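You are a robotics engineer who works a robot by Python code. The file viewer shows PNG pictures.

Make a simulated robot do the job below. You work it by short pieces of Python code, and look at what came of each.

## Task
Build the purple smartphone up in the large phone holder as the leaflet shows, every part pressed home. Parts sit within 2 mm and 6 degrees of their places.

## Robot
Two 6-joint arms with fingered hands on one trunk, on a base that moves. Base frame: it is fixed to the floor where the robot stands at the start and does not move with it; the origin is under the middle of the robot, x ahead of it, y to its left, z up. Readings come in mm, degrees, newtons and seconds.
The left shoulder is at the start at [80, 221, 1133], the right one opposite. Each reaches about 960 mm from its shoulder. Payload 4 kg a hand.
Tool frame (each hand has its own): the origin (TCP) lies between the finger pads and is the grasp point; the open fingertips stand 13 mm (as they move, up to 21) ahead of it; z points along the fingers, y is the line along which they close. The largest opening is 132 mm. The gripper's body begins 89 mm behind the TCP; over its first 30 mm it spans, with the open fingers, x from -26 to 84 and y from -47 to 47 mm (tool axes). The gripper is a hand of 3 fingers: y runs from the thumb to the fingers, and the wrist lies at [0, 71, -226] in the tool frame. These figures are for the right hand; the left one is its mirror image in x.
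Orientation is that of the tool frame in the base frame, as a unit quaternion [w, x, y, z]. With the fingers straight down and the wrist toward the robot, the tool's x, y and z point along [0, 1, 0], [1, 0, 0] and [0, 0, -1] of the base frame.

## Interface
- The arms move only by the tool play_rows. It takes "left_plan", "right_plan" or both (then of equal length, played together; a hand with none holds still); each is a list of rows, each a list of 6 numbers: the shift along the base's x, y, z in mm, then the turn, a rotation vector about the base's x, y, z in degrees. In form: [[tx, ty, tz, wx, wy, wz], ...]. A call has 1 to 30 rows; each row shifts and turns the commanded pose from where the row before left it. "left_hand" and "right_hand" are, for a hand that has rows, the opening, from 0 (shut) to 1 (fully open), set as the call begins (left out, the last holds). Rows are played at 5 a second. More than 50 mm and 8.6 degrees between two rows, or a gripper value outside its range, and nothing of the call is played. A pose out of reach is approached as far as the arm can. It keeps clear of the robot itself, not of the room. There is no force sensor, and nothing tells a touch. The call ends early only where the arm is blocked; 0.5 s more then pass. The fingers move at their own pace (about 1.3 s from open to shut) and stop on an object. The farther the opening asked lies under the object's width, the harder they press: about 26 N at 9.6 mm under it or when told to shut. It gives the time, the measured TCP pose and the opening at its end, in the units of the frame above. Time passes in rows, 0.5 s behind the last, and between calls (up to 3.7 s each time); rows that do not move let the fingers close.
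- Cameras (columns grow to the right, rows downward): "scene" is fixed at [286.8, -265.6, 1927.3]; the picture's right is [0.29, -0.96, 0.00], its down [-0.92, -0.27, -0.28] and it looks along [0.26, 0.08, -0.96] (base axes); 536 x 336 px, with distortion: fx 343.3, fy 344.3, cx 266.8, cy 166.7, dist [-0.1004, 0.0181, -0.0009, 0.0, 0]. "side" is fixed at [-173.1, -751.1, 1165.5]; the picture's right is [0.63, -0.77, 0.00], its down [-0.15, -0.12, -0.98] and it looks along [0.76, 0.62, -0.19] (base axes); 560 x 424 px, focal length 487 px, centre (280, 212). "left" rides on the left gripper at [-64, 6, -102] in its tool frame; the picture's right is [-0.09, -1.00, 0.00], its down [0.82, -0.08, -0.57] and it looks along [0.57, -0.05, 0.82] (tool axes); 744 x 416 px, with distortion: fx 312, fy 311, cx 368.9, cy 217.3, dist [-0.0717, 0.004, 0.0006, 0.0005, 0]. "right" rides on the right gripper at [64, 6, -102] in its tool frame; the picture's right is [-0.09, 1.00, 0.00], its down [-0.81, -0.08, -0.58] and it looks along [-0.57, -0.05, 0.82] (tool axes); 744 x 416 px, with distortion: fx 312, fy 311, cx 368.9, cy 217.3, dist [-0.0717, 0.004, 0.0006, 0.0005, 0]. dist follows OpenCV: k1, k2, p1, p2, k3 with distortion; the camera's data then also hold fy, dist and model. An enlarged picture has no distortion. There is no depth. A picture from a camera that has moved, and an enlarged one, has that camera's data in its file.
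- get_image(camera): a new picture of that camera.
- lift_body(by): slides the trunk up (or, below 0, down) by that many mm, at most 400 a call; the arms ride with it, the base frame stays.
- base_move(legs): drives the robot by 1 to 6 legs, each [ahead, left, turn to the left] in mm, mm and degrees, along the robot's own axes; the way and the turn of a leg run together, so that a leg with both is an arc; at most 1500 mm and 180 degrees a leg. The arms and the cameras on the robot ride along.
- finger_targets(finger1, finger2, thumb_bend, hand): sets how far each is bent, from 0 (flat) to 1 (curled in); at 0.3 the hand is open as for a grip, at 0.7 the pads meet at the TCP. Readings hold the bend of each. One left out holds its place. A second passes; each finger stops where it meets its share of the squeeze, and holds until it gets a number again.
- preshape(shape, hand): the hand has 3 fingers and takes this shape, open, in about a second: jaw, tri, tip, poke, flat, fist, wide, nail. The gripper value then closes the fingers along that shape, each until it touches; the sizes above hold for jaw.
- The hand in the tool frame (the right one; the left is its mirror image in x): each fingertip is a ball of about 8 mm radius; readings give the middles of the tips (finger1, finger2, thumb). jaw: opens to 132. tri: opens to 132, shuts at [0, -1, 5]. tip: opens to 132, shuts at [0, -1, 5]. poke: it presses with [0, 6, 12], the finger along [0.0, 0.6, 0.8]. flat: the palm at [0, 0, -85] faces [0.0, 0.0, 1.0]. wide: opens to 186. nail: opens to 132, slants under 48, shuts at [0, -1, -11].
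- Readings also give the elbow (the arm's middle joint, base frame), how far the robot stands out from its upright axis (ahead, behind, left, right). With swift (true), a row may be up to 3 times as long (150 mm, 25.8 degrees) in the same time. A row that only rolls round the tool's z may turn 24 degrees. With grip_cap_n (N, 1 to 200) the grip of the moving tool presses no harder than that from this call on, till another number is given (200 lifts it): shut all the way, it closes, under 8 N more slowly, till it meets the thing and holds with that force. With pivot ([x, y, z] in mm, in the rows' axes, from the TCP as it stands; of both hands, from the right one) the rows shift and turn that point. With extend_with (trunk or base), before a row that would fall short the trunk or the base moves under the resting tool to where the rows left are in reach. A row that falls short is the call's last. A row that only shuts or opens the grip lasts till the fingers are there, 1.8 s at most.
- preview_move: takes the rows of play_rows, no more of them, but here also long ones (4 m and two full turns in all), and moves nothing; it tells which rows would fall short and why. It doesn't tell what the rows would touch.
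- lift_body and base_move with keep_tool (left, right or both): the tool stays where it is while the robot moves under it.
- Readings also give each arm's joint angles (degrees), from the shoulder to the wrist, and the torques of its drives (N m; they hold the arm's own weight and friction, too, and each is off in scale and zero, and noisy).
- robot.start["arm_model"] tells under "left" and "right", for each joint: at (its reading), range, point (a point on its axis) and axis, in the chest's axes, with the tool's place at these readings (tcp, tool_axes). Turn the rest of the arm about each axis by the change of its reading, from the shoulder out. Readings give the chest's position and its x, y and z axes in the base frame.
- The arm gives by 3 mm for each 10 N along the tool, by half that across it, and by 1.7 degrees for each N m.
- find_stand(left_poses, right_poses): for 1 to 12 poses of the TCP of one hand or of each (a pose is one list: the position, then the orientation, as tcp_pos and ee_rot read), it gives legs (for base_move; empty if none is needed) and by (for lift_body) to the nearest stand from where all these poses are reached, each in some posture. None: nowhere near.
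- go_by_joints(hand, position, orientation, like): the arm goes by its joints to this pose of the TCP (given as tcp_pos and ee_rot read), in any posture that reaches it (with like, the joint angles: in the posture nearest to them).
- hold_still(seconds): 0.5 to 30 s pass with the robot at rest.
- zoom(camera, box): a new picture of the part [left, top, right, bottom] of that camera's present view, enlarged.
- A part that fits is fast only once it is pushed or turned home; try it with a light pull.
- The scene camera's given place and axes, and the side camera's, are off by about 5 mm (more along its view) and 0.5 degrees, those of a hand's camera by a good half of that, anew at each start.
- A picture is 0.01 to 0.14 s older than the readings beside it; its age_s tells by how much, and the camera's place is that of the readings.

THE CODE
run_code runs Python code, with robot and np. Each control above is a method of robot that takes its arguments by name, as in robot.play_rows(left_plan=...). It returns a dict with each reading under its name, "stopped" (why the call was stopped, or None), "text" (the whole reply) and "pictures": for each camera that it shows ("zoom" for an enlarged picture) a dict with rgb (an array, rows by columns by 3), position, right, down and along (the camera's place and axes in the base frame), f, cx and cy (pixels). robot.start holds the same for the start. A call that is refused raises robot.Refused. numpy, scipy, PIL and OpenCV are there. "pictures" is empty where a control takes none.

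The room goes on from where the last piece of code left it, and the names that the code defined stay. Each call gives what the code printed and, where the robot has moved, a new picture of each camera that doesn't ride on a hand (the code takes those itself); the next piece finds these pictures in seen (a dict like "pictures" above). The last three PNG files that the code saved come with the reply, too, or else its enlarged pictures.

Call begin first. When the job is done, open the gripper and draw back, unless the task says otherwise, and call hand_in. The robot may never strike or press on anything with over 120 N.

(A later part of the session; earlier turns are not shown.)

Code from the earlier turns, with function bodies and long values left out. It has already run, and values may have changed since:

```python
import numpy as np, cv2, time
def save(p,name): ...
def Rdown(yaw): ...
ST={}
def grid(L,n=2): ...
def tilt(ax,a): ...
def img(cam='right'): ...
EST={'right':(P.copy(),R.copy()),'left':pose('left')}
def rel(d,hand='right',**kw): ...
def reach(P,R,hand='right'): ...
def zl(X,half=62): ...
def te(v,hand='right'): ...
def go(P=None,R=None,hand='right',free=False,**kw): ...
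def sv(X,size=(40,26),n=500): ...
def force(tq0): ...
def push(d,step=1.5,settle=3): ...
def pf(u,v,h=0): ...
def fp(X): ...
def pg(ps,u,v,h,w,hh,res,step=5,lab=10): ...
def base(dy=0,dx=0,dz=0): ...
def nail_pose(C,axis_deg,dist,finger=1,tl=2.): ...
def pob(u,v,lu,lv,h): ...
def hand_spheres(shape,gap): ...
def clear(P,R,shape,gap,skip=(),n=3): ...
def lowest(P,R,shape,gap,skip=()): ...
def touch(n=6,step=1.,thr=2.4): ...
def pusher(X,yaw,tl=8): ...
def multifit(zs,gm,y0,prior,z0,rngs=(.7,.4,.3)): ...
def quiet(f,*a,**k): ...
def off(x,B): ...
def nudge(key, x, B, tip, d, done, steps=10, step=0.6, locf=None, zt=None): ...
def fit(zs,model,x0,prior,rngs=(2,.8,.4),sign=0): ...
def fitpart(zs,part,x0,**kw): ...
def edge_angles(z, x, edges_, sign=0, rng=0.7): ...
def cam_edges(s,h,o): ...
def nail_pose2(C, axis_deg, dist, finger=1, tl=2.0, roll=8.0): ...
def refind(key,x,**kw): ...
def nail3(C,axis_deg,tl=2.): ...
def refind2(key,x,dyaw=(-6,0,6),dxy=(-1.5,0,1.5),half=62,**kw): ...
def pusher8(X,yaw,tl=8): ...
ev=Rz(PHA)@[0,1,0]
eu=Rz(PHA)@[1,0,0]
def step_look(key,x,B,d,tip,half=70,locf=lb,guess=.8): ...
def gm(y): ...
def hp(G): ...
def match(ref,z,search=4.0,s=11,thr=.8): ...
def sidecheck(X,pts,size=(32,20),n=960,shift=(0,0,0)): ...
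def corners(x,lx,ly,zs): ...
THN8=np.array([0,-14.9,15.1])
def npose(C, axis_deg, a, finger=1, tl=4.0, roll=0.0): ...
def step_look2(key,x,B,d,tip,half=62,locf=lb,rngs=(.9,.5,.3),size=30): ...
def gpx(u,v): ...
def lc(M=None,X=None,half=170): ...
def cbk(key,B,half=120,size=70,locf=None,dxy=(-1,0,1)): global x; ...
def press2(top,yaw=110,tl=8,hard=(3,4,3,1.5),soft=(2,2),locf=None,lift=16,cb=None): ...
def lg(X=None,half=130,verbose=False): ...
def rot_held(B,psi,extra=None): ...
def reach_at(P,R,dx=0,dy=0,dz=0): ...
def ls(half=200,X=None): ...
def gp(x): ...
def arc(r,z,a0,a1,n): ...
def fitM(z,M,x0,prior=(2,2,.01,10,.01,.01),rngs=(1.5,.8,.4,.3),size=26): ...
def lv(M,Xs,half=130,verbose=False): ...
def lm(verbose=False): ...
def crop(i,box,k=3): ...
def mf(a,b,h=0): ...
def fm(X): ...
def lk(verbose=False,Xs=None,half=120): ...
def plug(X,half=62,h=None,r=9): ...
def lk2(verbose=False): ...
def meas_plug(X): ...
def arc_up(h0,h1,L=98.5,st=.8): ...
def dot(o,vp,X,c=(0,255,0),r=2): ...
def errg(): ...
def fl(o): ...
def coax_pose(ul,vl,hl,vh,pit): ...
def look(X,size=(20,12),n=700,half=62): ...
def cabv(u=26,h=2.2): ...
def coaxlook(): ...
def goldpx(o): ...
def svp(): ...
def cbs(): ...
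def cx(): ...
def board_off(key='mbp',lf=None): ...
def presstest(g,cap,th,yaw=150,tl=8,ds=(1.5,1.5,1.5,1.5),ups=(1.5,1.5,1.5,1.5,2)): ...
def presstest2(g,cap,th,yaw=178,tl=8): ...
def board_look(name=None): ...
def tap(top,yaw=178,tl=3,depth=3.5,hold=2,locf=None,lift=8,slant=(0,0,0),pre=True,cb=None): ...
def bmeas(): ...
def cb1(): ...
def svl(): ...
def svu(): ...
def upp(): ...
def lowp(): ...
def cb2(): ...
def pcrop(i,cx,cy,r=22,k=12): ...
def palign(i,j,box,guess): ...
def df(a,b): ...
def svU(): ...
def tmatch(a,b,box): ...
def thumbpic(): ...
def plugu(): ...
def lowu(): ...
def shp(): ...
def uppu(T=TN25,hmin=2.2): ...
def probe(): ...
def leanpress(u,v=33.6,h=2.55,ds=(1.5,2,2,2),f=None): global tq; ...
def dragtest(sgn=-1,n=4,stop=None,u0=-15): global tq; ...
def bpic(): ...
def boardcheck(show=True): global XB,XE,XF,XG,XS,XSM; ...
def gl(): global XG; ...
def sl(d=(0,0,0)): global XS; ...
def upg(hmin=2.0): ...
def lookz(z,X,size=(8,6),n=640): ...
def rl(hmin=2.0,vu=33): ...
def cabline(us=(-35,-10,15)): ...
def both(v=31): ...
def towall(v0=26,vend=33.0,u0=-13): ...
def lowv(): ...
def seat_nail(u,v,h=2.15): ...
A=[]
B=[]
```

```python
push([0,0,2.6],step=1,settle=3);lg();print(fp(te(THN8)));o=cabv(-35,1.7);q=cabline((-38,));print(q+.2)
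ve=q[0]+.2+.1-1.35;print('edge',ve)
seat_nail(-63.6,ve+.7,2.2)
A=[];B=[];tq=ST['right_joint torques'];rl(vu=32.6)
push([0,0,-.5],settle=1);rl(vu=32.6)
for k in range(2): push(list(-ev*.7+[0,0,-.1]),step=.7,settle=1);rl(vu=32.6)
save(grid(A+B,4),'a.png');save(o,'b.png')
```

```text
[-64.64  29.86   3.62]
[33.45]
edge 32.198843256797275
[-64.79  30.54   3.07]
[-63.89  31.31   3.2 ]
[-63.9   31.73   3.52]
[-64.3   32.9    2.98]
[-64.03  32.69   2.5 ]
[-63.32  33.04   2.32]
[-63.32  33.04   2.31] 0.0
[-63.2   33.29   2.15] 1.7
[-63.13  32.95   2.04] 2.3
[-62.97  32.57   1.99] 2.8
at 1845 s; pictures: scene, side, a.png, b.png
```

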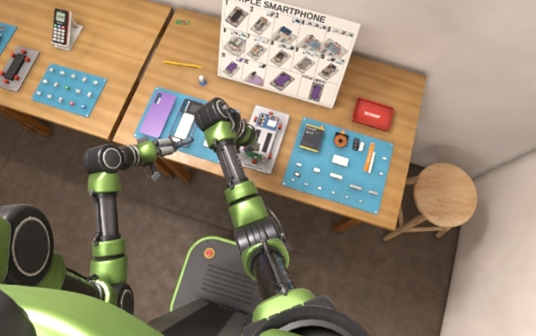

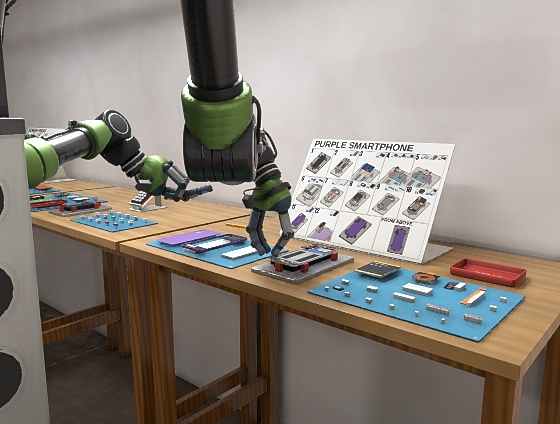

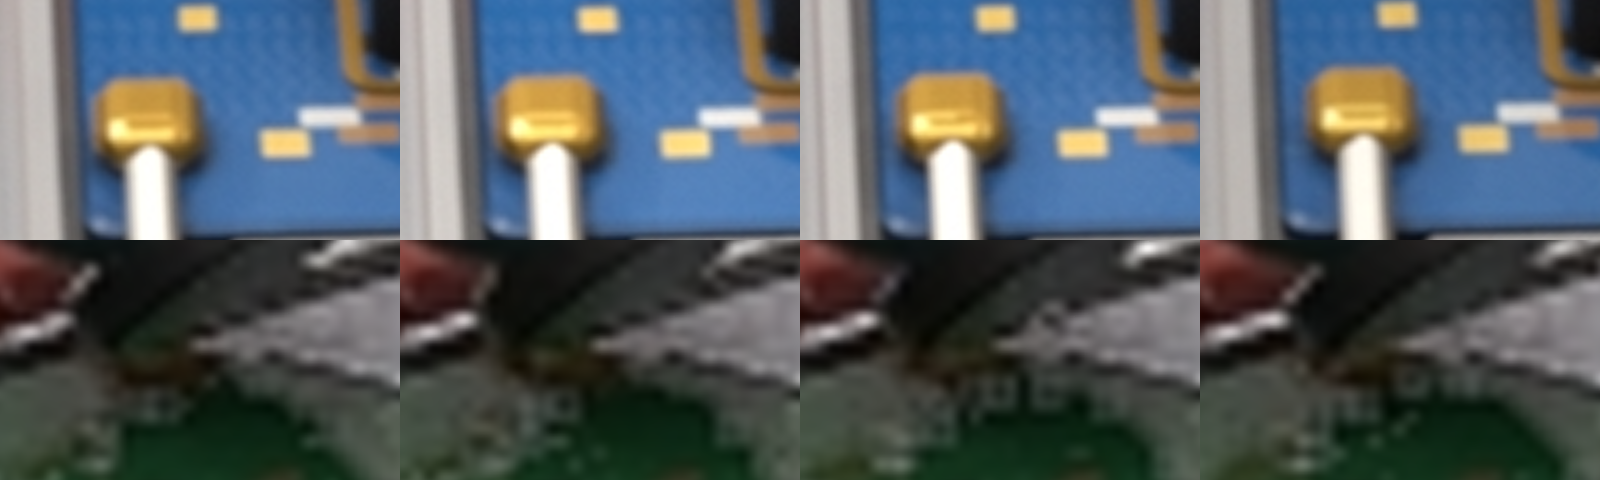

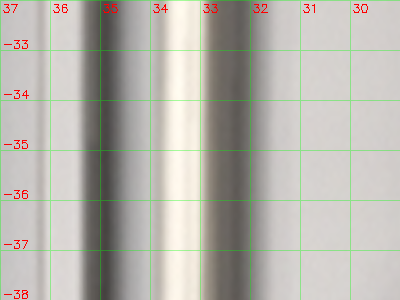

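```python
push(list(ev*.5+[0,0,1]),step=.6,settle=0);push([0,0,2.5],step=1,settle=3);lg();rel([0,0,8],step=4)
base(dz=35)
go(pf(-30,28,28),Rdown(90),step=8,right_hand=.4);lc();save(grid(both(32)),'a.png')
Lo=fp(plug(pf(-62,33,1.65),r=3));Up=fp(plug(pf(34,32.5,1.65),r=2.3));print(Lo,Up,cabline((-40,-15,10)))
RT=Rdown(88.4)@tilt('x',-3);top=pf(Lo[0]-2.2,Lo[1]-1.35+.6,2.3);Pp=top-RT@THN8;print(reach(Pp,RT)[0],reach(Pp+[0,0,10],RT)[0])
go(Pp+[0,0,10],RT,step=10,astep=5,right_hand=.08);lg();go(Pp+[0,0,2],RT,step=4);lg();print(fp(te(THN8)),cabline((-40,-15,10)));T0=thumbpic();save(T0,'b.png')
```

```text
chest [ 113.7 -116.  1494.2]
[-61.71  33.18   1.65] [34.83 32.2   1.65] [32.87 32.65 32.13]
5.171580117903559 3.6087616342440327
[-64.85  32.77   4.73] [32.89 32.52 32.24]
at 1855 s; pictures: scene, side, a.png, b.png
```

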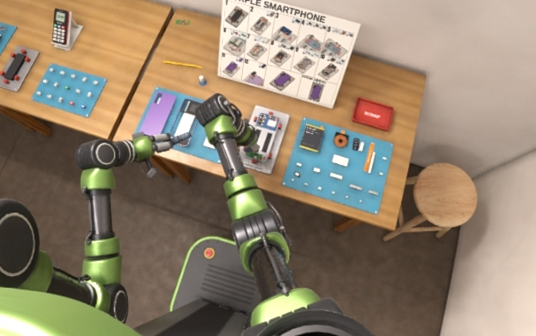

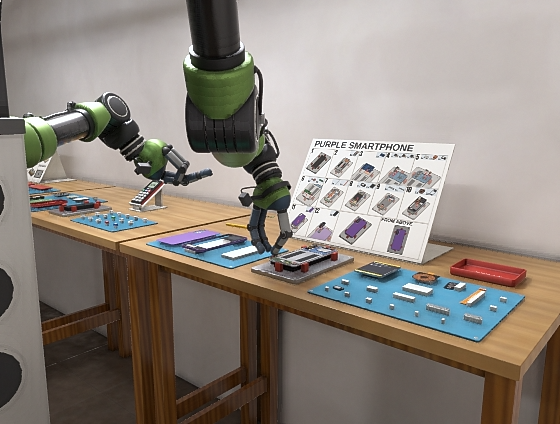

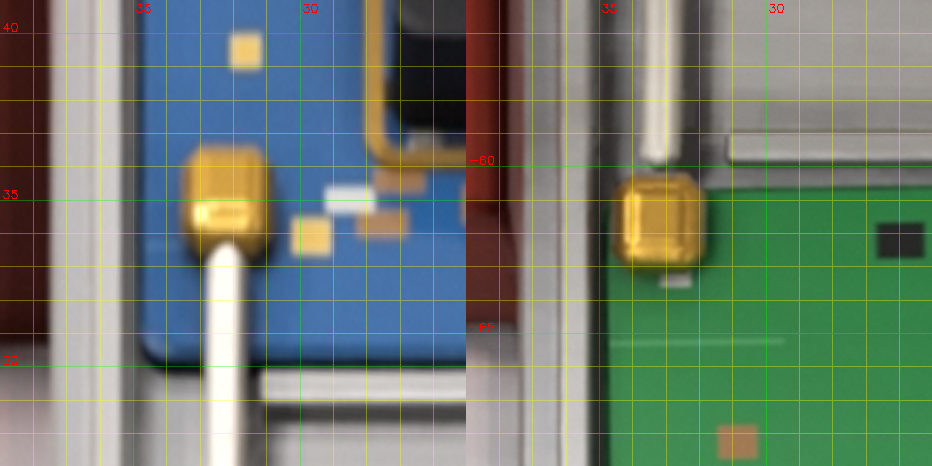

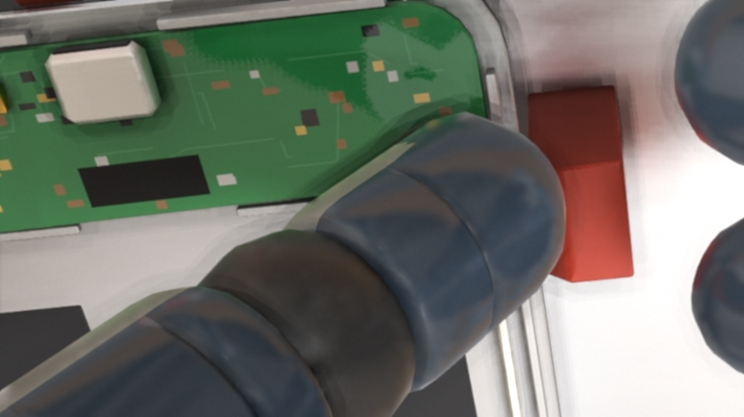

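```python
def nailv():
    lg();dt,s=tmatch(T0,thumbpic(),(330,190,540,330));c=fp(te(THN8));c[1]+=dt[0]/11.;return c
def attempt(d,u=-63.9,drag=(.8,.8),tol=.17):
    global A,B,tq
    us=(-40,-15,10);lg();vs=cabline(us);cf=np.polyfit(us,vs,1);ve=np.polyval(cf,-62)-1.35;vt=ve+d;vu=np.polyval(cf,34);print('edge',round(ve,2));c=nailv()
    for k in range(22):
        ok=abs(c[1]-vt)<tol
        if c[2]<2.38:
            if ok: break
            push([0,0,1.2],step=1.2,settle=1);c=nailv();print('  up',c);continue
        dz=-min(.9,c[2]-2.15) if (abs(c[1]-vt)<.3 or c[2]>3.5) else 0
        push(list(ev*np.clip(vt-c[1],-1,1)*.8+eu*np.clip(u-c[0],-1,1)*.4+[0,0,dz]),step=1,settle=2);c=nailv()
    print('at',c,'d',round(c[1]-ve,2),k);A=[];B=[];tq=ST['right_joint torques'];rl(vu=vu)
    push(list(-ev*.3+[0,0,-.5]),settle=1);rl(vu=vu)
    for s in drag: push(list(-ev*s+[0,0,-.1]),step=.8,settle=1);rl(vu=vu)
    print(nailv(),cabline(us).round(2));save(grid(A+B,len(A)),'a.png')
attempt(.7)
```

```text
edge 31.88
at [-63.76  32.52   1.71] d 0.64 3
[-63.75  32.62   1.72] 0.0
[-63.72  32.69   1.69] 1.0
[-63.39  32.18   1.04] 2.0
[-64.21  31.18   1.38] 2.5
[-64.18  30.62   1.35] [33.73 33.61 33.58]
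at 1859 s; pictures: scene, side, a.png
```

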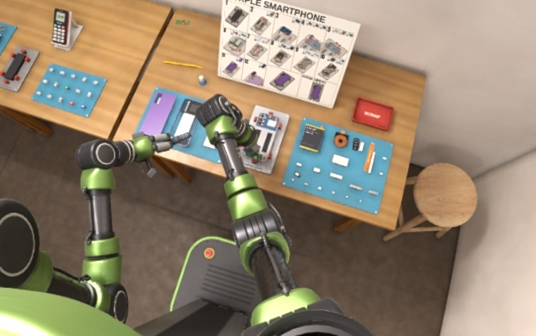

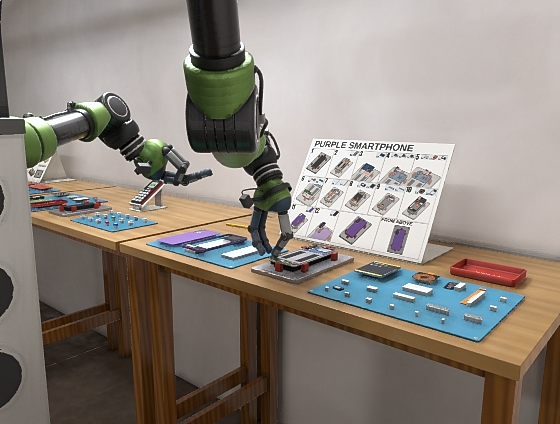

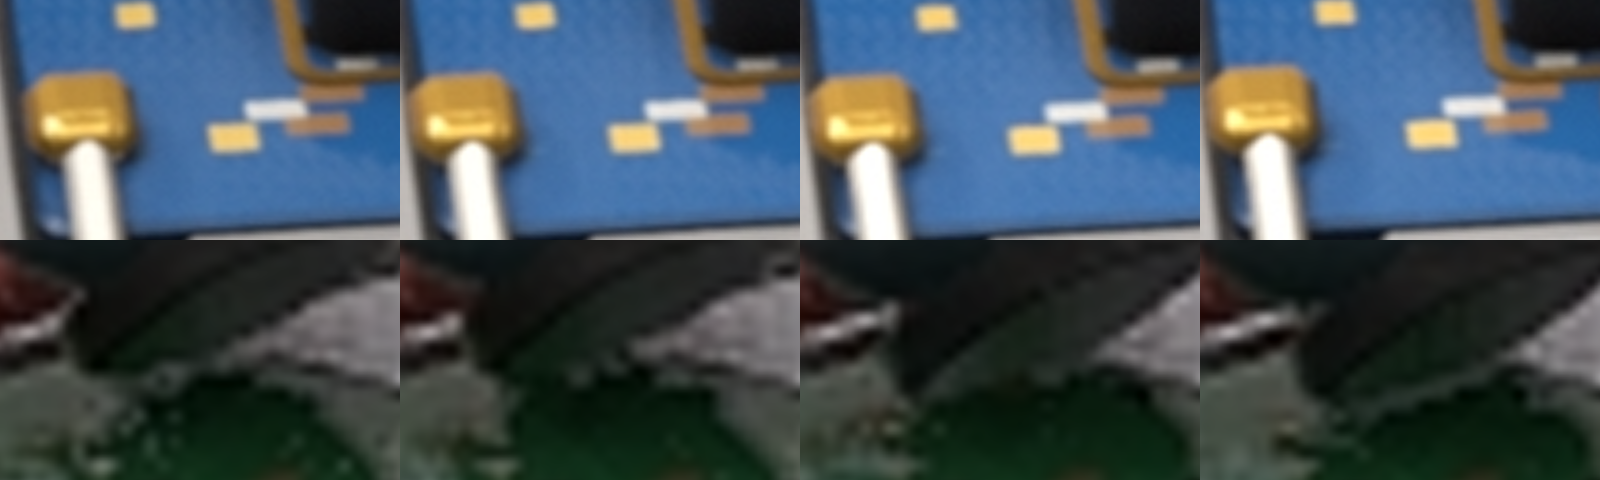

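```python
push(list(-ev*.3+[0,0,1]),step=.6,settle=0);push([0,0,2.5],step=1,settle=4);attempt(1.15)
```

```text
edge 32.52
  up [-63.92  33.58   2.44]
  up [-63.72  33.46   2.27]
  up [-64.68  33.57   3.95]
  up [-63.19  32.77   2.31]
  up [-63.24  33.69   3.21]
at [-64.34  34.08   3.07] d 1.56 21
[-64.34  34.26   3.05] 0.0
[-63.99  33.67   2.39] 0.6
[-63.95  33.66   2.32] 1.3
[-64.32  32.33   1.76] 1.6
[-64.32  32.51   1.76] [32.98 32.78 32.63]
at 1879 s; pictures: scene, side, a.png
```

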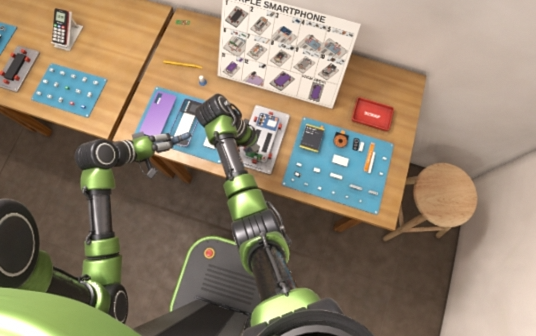

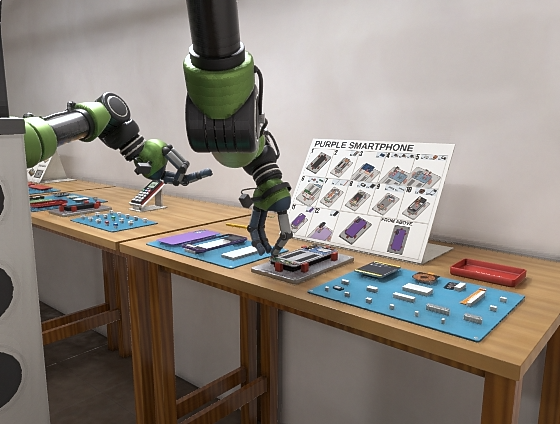

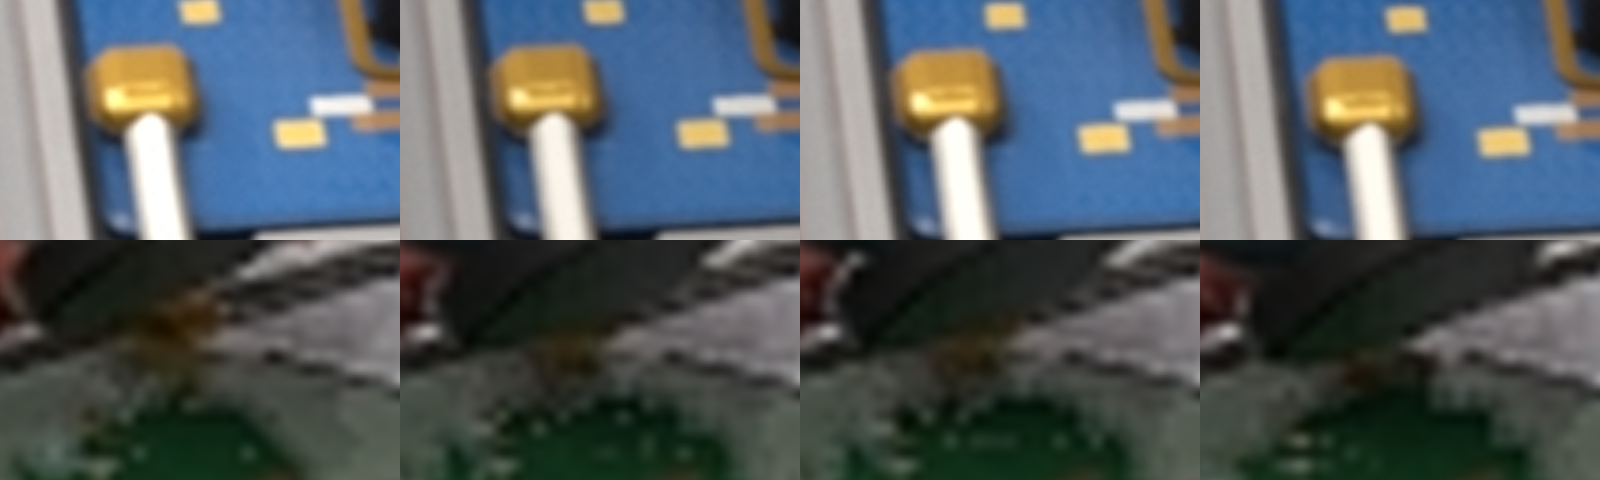

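```python
A=[];B=[]
for s in (.7,.7): push(list(-ev*s+[0,0,-.15]),step=.8,settle=1);rl(vu=32.4);print(nailv(),cabline((-40,-15,10)).round(2))
save(grid(A+B,2),'a.png')
```

```text
[-64.03  32.2    1.7 ] 3.8
[-64.02  32.47   1.68] [33.03 32.87 32.48]
[-64.29  30.36   1.48] -0.3
[-64.28  29.71   1.46] [33.01 33.36 33.19]
at 1881 s; pictures: scene, side, a.png
```

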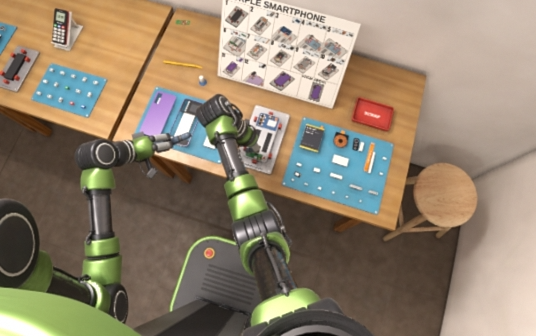

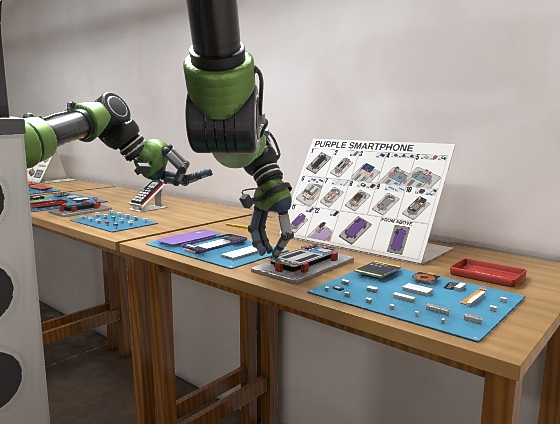

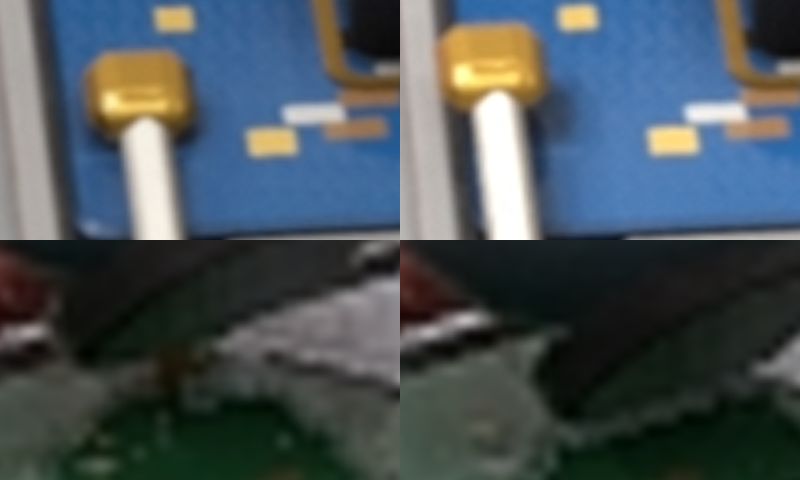

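```python
push([0,0,4],step=1.5,settle=0);rel([0,0,8],step=4);go(pf(-30,28,28),Rdown(90),step=8,right_hand=.4);lc();save(grid(both(33)),'a.png')
save(np.vstack([sv(pf(-61,33,2),(16,8),900),sv(pf(35,33,2),(16,8),900)]),'b.png')
```

```text
at 1884 s; pictures: scene, side, a.png, b.png
```

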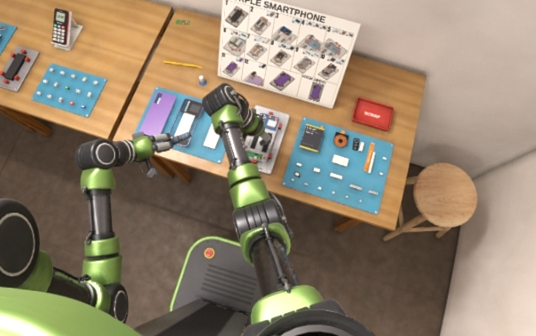

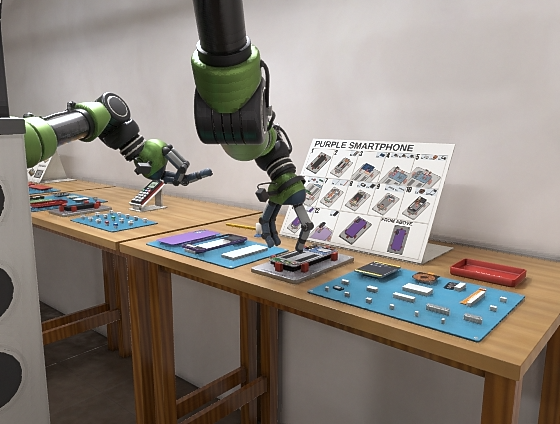

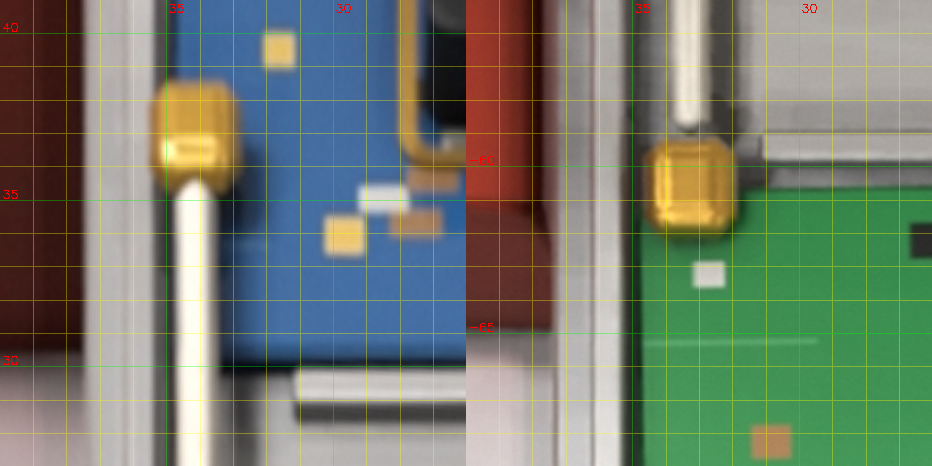

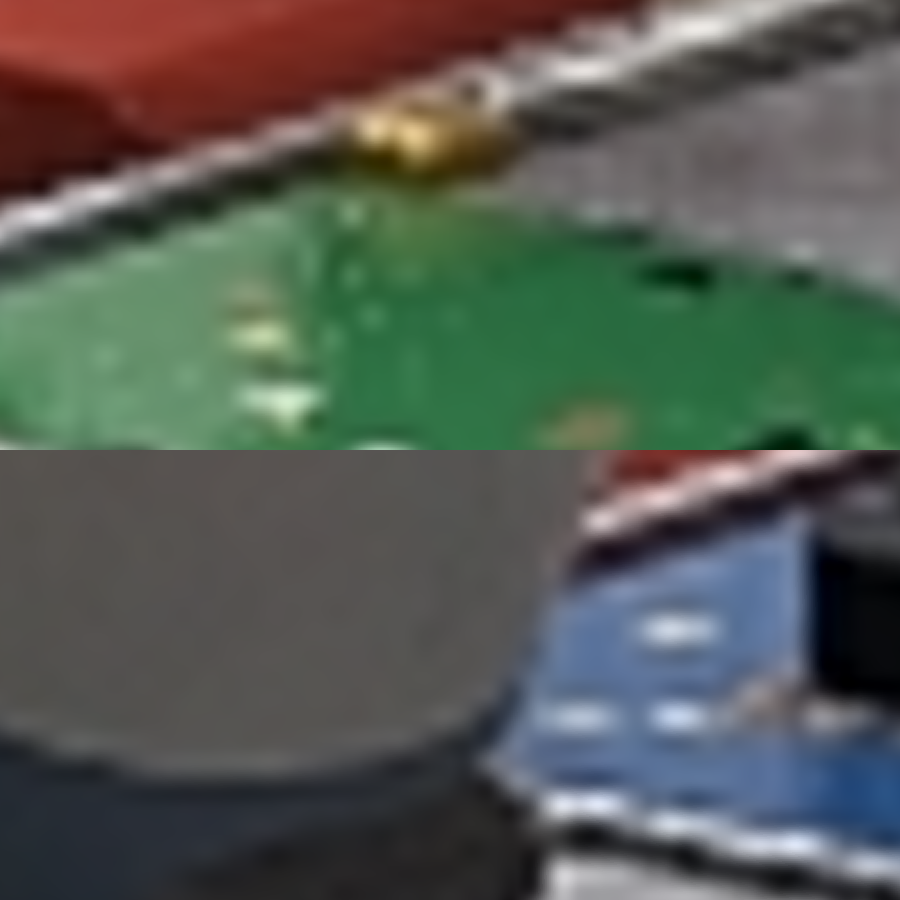

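```python
RU=Rdown(178.4)@tilt('x',-2);top=pf(15,33.9,3.0);Pp=top-RU@THN8
go(Pp+[0,0,12],RU,step=8,astep=8,right_hand=.08);ls();go(Pp+[0,0,2],RU,step=4);ls();A=[];tq=ST['right_joint torques'];lowu()
push(list((top-te(THN8))*[.7,.7,1]),step=1);push([0,0,-.9]);u=lowu()
for k in range(5):
    push(list(-eu*.6-ev*(.45 if k<3 else 0)+[0,0,-.15 if k<3 else 0]),step=.8,settle=1);u=lowu()
    if u<-62.0 and k>1: break
push([0,0,3.5],step=1.2,settle=3);lowu();ls();rel([0,0,8],step=5);go(pf(-30,28,28),Rdown(90),step=8,astep=8,right_hand=.4);lc();save(grid(both(33)),'a.png')
```

```text
nail [14.49 33.8   4.58] plug -60.7 33.26 F 0.0
nail [15.07 33.77  2.46] plug -60.62 33.44 F 1.8
nail [14.98 33.77  2.44] plug -60.68 33.46 F 4.4
nail [14.28 33.7   2.54] plug -60.88 33.5 F 4.9
nail [12.75 32.84  2.  ] plug -61.74 33.5 F 4.1
nail [12.69 32.96  1.86] plug -62.62 33.68 F 1.9
nail [12.97 32.38  5.25] plug -61.9 33.74 F 0.7
off by [-3.19 -0.33  0.3 ] [-0.23  0.   -0.23] [-34.0, 26.7, 0.0, 60.3, -34.4, -108.7, -60.5]
at 1899 s; pictures: scene, side, a.png
```

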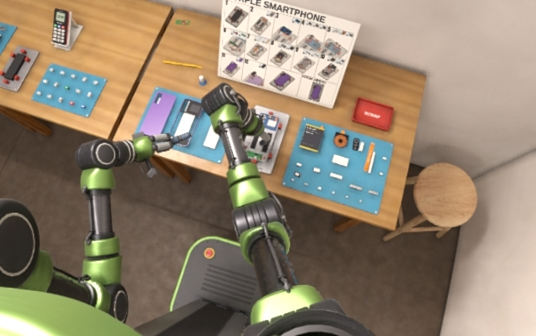

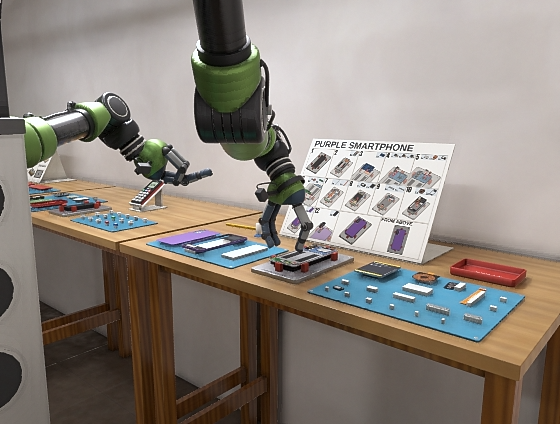

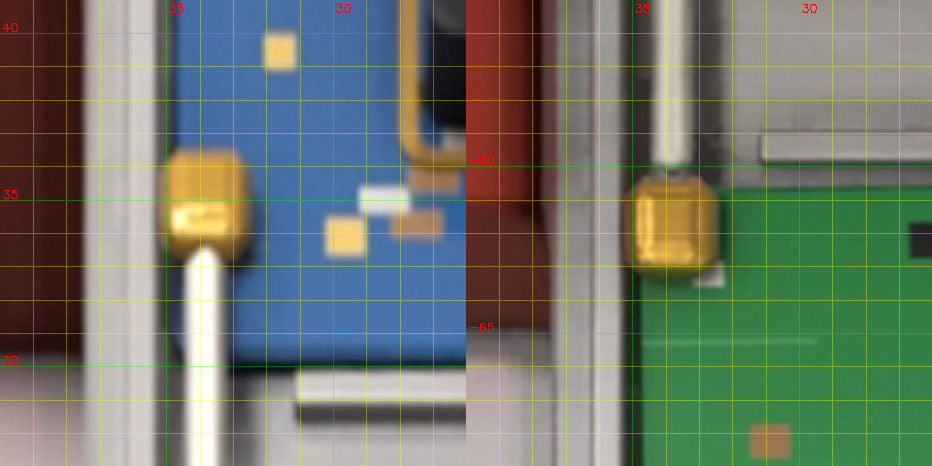

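```python
A=[];leanpress(-10,34.3,2.3,ds=(1,1.2,1.5));u=dragtest(-1,6,stop=33.6);print(u);leanpress(-10,34.3,2.3,ds=(1,1.2,1.5));save(grid(A[-5:],5),'a.png')
```

```text
nail [-9.48 34.44  5.46] plug 34.48 33.9 F 0.0
nail [-10.19  33.9    2.46] plug 34.36 33.86 F 2.9
nail [-10.11  34.     2.2 ] plug 34.42 34.04 F 6.0
nail [-9.53 33.98  1.79] plug 34.44 33.96 F 8.3
nail [-10.4   33.6    3.94] plug 34.62 33.98 F -0.5
nail [-15.08  33.77   4.28] plug 34.58 33.94 F 0.0
nail [-14.85  33.56   1.89] plug 34.54 33.9 F -0.5
nail [-15.08  33.65   2.26] plug 34.5 33.92 F 3.7
nail [-15.52  33.64   1.75] plug 34.18 33.9 F 2.5
nail [-15.83  33.59   2.25] plug 33.6 33.82 F 3.4
nail [-16.93  33.4    1.29] plug 32.34 33.64 F 0.9
nail [-16.99  33.79   4.81] plug 32.36 33.68 F -1.0
32.36
nail [-9.67 34.92  4.87] plug 32.42 33.64 F 0.0
nail [-10.12  33.7    2.62] plug 32.6 33.94 F 1.7
nail [-10.05  34.12   1.75] plug 32.54 33.84 F 1.9
nail [-9.91 33.99  2.04] plug 32.5 33.92 F 6.0
nail [-10.43  34.76   5.13] plug 32.56 33.84 F -0.4
at 1936 s; pictures: scene, side, a.png
```

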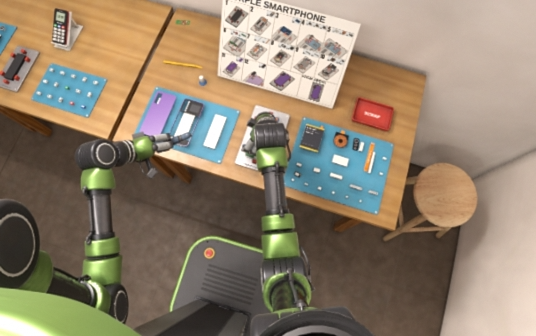

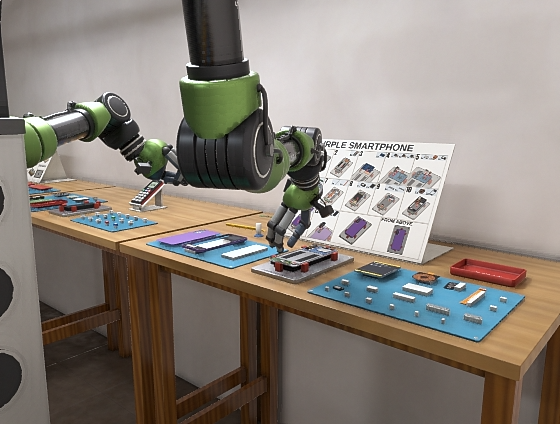

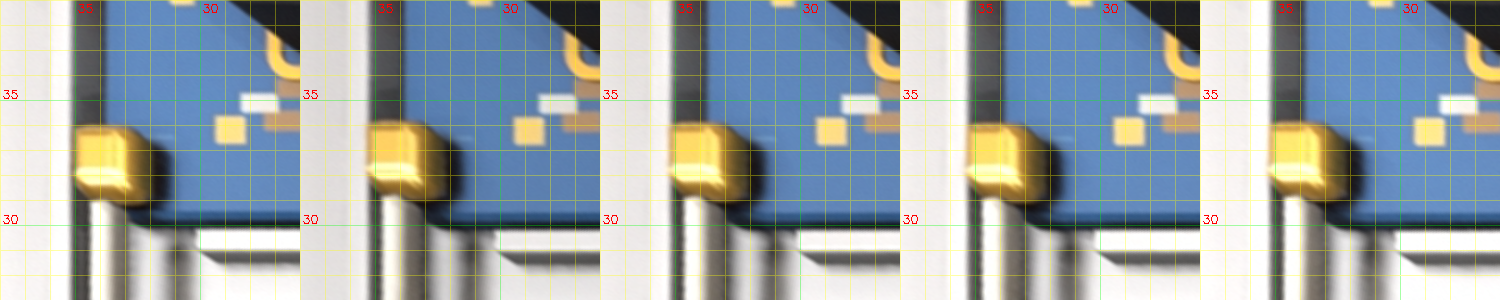

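```python
top=pf(-50,31.7,2.25);Pp=top-RU@THN8;print(clear(Pp,RU,'jaw',10.5,n=3),clear(Pp-eu*17.5,RU,'jaw',10.5,n=3))
rel([0,0,5],step=5);go(Pp+[0,0,10],RU,step=10,astep=6,right_hand=.08);ls();go(Pp+[0,0,2],RU,step=4);ls();tq=ST['right_joint torques']
def upl(u,hmin=1.7,T=THN8,v=33.5):
    keep=EST['right'];EST['right']=(keep[0]+[0,0,max(0,hmin-fp(te(T))[2])],keep[1]);lg();t=fp(te(T));EST['right']=keep
    q=plug(pf(u,v,.9),r=5);q=None if q is None else fp(q).round(2);A.append(look(pf(u,v,.9) if q is None else pf(*q),(8,5),320));print('nail',t,'plug',q,'F',round(force(tq),1));return q
A=[];q=upl(32.5);push(list((top-te(THN8))*[.7,.7,1]),step=1);push([0,0,-.8]);q=upl(32.5);uu=32.5
for k in range(9):
    s=min(2.5,uu-15.0)
    if s<.7: break
    push(list(-eu*s+[0,0,-.05]),step=.8,settle=1);q=upl(uu-s)
    if q is None: break
    if k>1 and q[0]>uu-.3: print('not moving');break
    uu=q[0]
save(grid((A+A[-1:]*12)[:12],4),'a.png')
```

```text
[(0.3, 'wallL', 'thn'), (1.0, 'cl3', 'thn'), (2.1, 'wallB', 'f1n')] [(0.3, 'wallL', 'thn'), (1.3, 'gb', 'thn'), (2.3, 'floor', 'thn')]
nail [-50.26  32.35   4.29] plug [33.43 34.3   0.9 ] F 0.0
nail [-49.87  31.61   2.51] plug [33.4  33.55  0.9 ] F -0.4
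nail [-52.21  31.39   2.11] plug [31.03 33.3   0.9 ] F 1.9
nail [-54.57  31.54   1.94] plug [28.45 32.82  0.9 ] F -0.0
nail [-56.54  31.89   1.93] plug [26.21 32.28  0.9 ] F 2.1
nail [-59.23  31.22   1.77] plug [24.05 31.21  0.9 ] F -1.0
nail [-62.27  30.92   1.99] plug [21.05 30.81  0.9 ] F -1.1
nail [-64.02  31.75   2.41] plug [21.09 31.05  0.9 ] F -0.9
not moving
at 1950 s; pictures: scene, side, a.png
```

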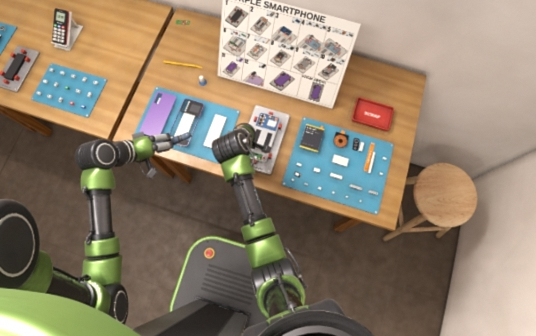

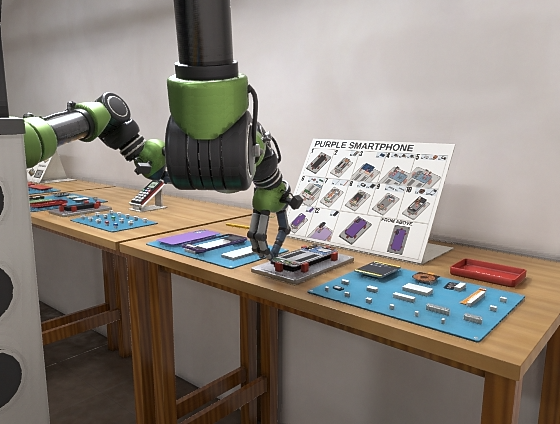

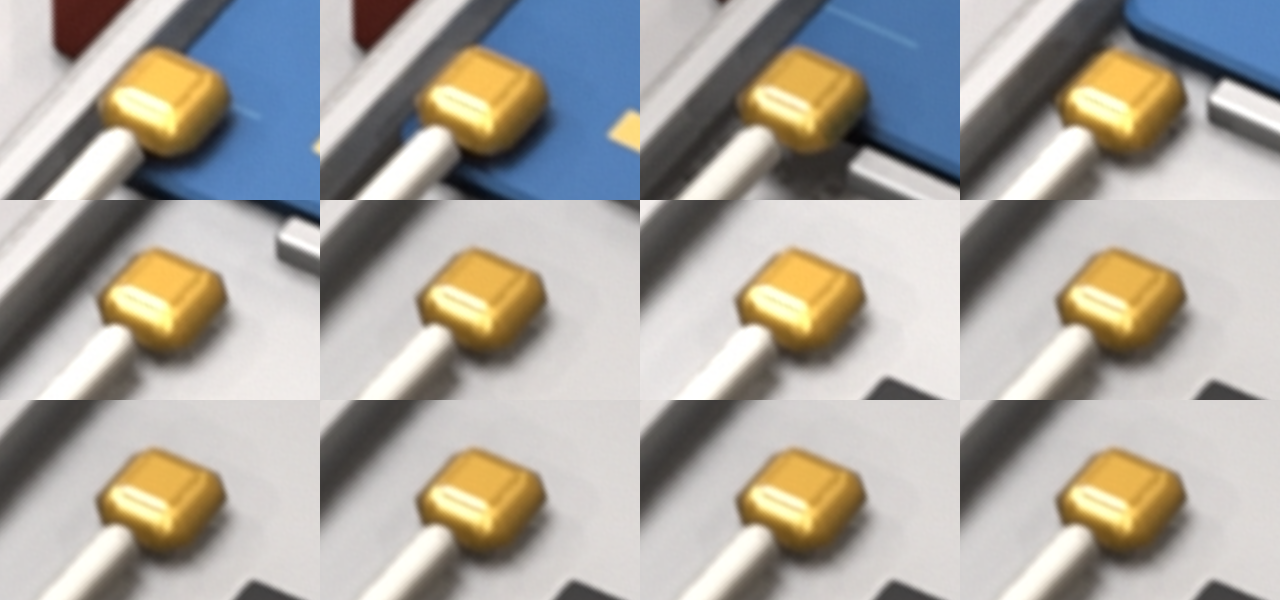

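```python
A=[];push([0,0,-.8]);q=upl(21,v=31);uu=q[0]
for k in range(6):
    s=min(2.2,uu-14.8)
    if s<.7: break
    push(list(-eu*s+[0,0,-.1]),step=.8,settle=1);q=upl(uu-s,v=q[1])
    if q is None: break
    uu=q[0]
push([0,0,4],step=1.2,settle=2);lg();rel([0,0,10],step=5);lg()
save(grid([pg([zl(pf(-73,30,1.6),62)],-73,30,1.6,24,30,.04,1,5),pg([zl(pf(15,30,1),62)],15,30,.7,24,30,.04,1,5)]),'a.png')
```

```text
nail [-63.9   32.     1.99] plug [21.15 31.1   0.9 ] F 3.2
nail [-65.11  31.84   2.19] plug [20.93 30.93  0.9 ] F 6.9
nail [-68.88  31.55   1.59] plug [16.4  31.87  0.9 ] F 2.3
nail [-69.86  31.4    1.46] plug [15.48 32.69  0.9 ] F 3.5
at 1957 s; pictures: scene, side, a.png
```

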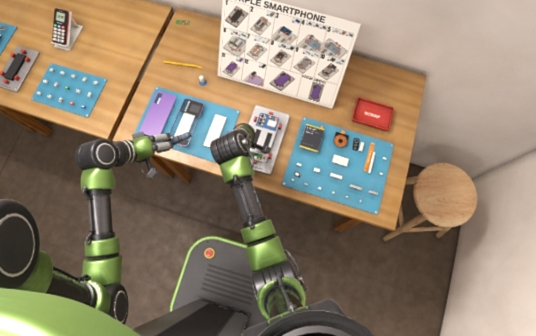

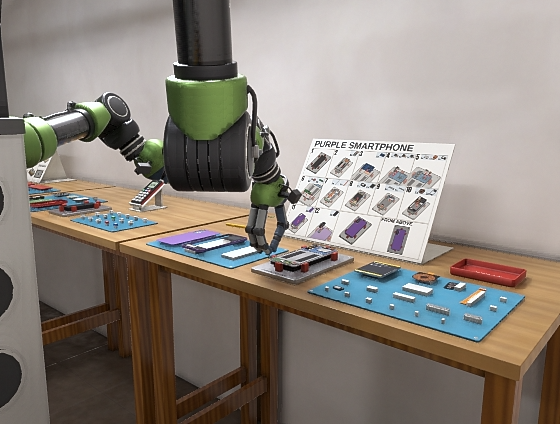

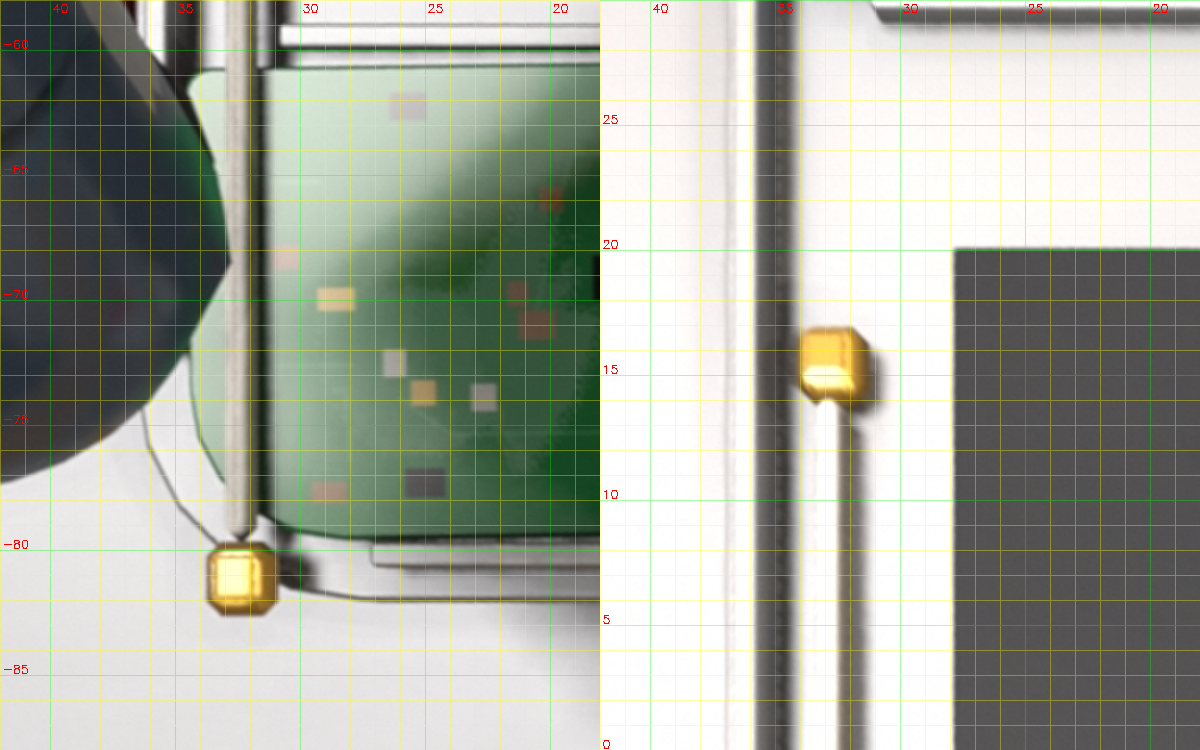

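```python
top=pf(-67.5,31.9,2.2);Pp=top-RU@THN8
go(Pp+[0,0,2],RU,step=4);lg();tq=ST['right_joint torques'];A=[];q=upl(15.4,v=32.6)
push(list((top-te(THN8))*[.7,.7,1]),step=1);push([0,0,-.7]);q=upl(15.4,v=32.6)
for k in range(4):
    push(list(-ev*.6+[0,0,-.05]),step=.6,settle=1);q=upl(15.4,v=q[1])
save(grid(A,3),'a.png')
```

```text
nail [-67.66  32.54   4.74] plug [15.1  32.52  0.9 ] F 0.0
nail [-67.4   32.11   1.84] plug [15.94 32.89  0.9 ] F 0.2
nail [-66.89  31.67   2.24] plug [15.81 32.6   0.9 ] F 2.6
nail [-66.71  31.36   2.26] plug [15.73 32.36  0.9 ] F 1.3
nail [-67.37  30.16   1.86] plug [15.77 33.37  0.9 ] F 2.6
nail [-67.27  30.01   1.89] plug [15.77 33.46  0.9 ] F 2.7
at 1963 s; pictures: scene, side, a.png
```

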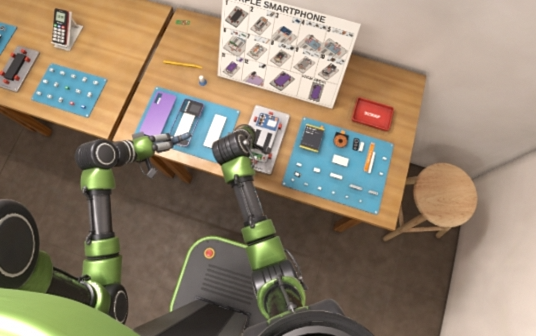

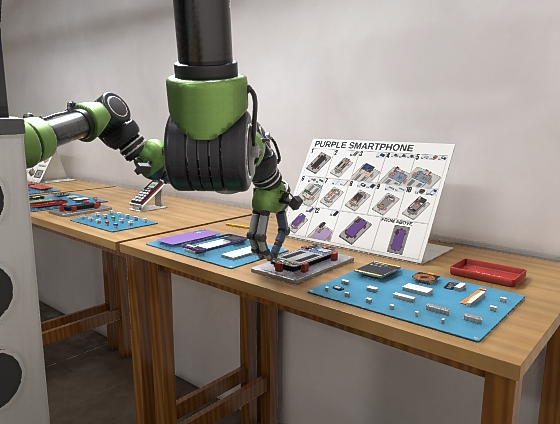

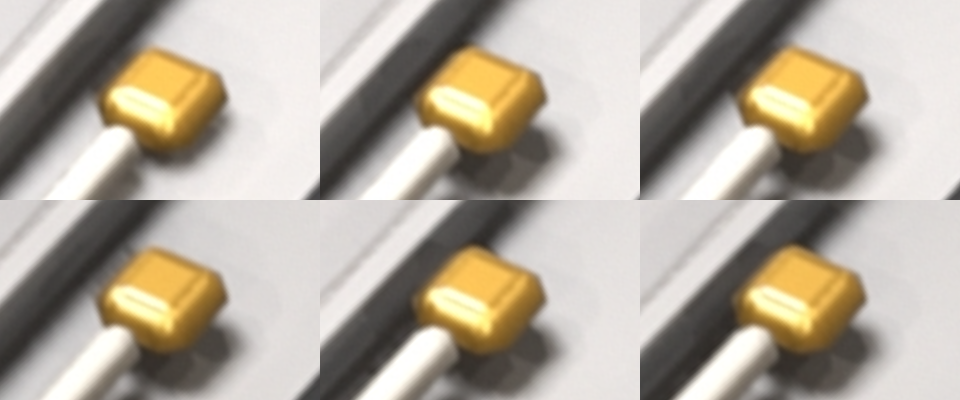

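```python
keep=EST['right'];lg();o=pg([zl(pf(-78,30,1.6),62)],-76,30,1.6,20,20,.03,1,5);EST['right']=keep;save(o,'a.png');save(sv(pf(-76,31,2),(20,12),900),'b.png')
```

```text
at 1963 s; pictures: a.png, b.png
```

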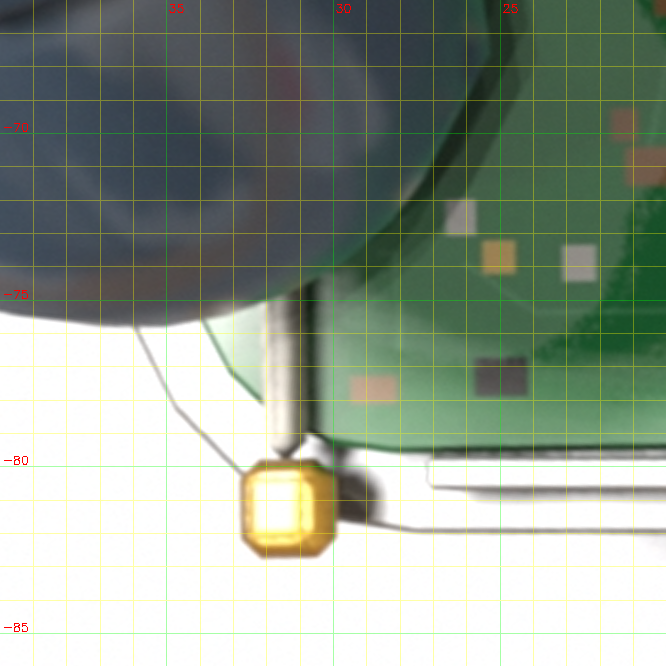

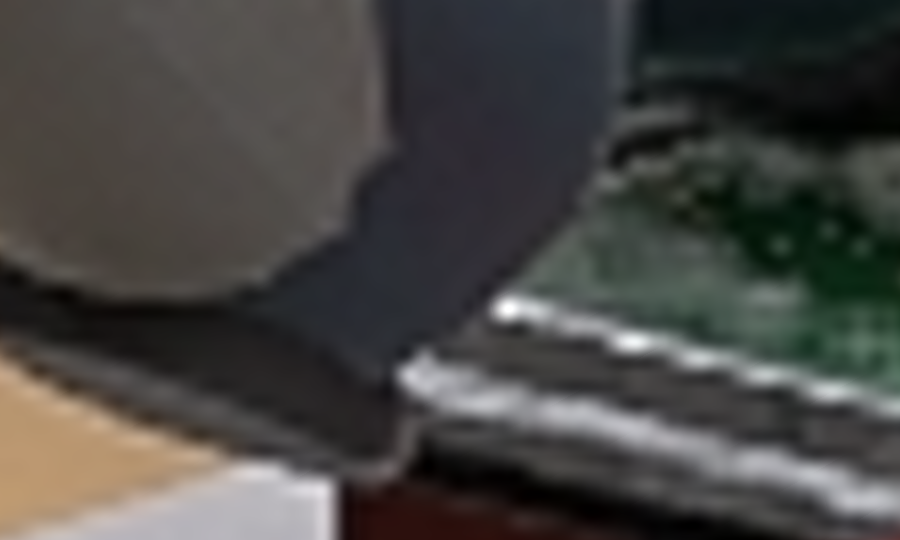

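```python
A=[];push([0,0,-1.0],settle=1);q=upl(15.8,v=33)
for k in range(3):
    push(list(-ev*.7+[0,0,-.05]),step=.7,settle=1);q=upl(15.4,v=q[1])
save(grid(A,4),'b.png')
keep=EST['right'];EST['right']=(keep[0]+[0,0,1.2],keep[1]);lg();o=pg([zl(pf(-78,30,1.6),62)],-76,30,1.6,20,20,.03,1,5);EST['right']=keep;save(o,'a.png')
```

```text
nail [-67.18  29.55   1.79] plug [15.83 33.68  0.9 ] F 1.9
nail [-66.66  29.43   1.59] plug [15.9  33.74  0.9 ] F 2.8
nail [-67.01  28.7    1.28] plug [15.64 33.95  0.9 ] F 4.9
nail [-66.93  28.46   1.45] plug [15.55 33.88  0.9 ] F 2.6
at 1966 s; pictures: scene, side, b.png, a.png
```

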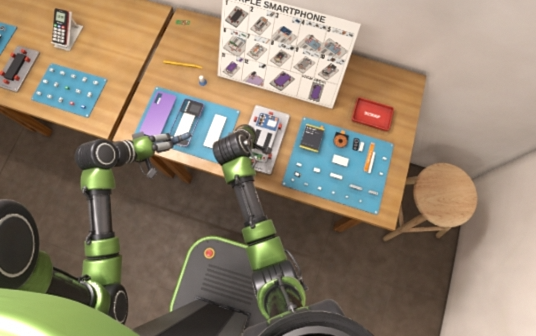

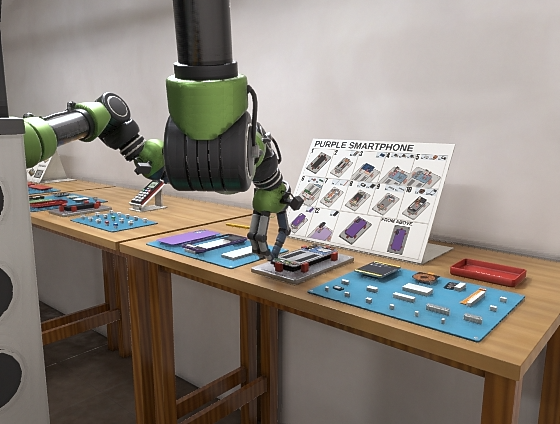

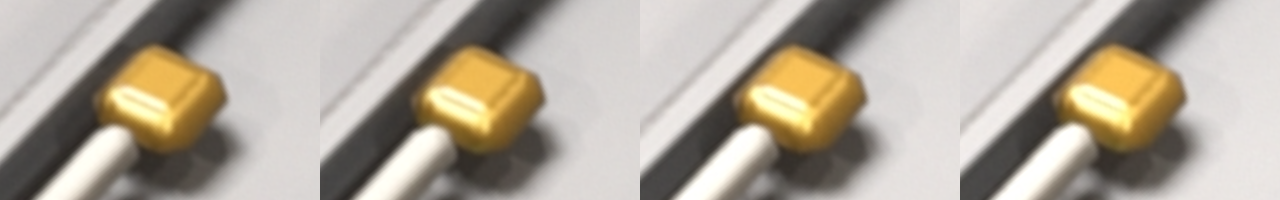

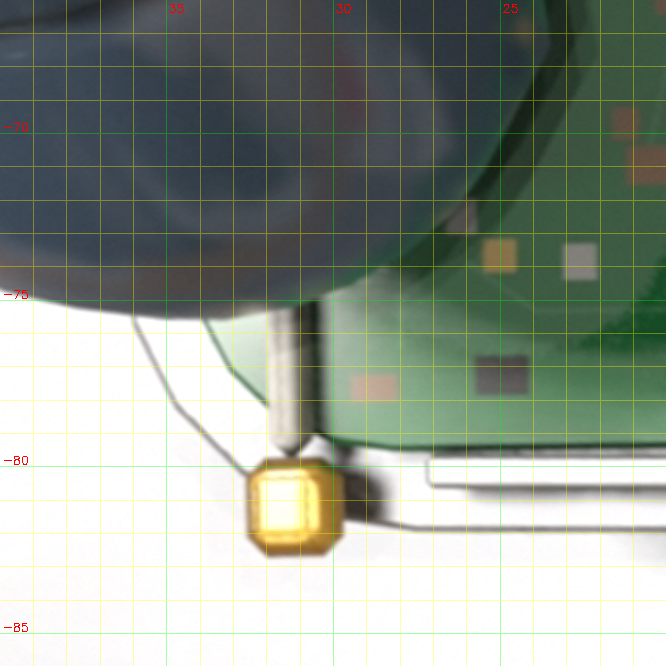

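```python
import inspect
A=[]
print(fp(te(THN8)),force(tq))
push([0,0,3.5],step=.6,settle=2);print(force(tq));push([0,0,6],step=2,settle=2)
go(pf(-45,25,26),Rdown(110),step=8,astep=8,right_hand=.4);lc()
a=pg([zl(pf(-68,28,1.6),130)],-66,26,1.6,26,40,.05,2,10);b=pg([zl(pf(15,30,1.6),130)],20,26,1.6,26,40,.05,2,10)
save(grid([a,b]),'a.png');save(img(),'b.png')
```

```text
[-67.55  27.59   0.15] 2.561725773270559
-0.5827436944617265
at 1972 s; pictures: scene, side, a.png, b.png
```

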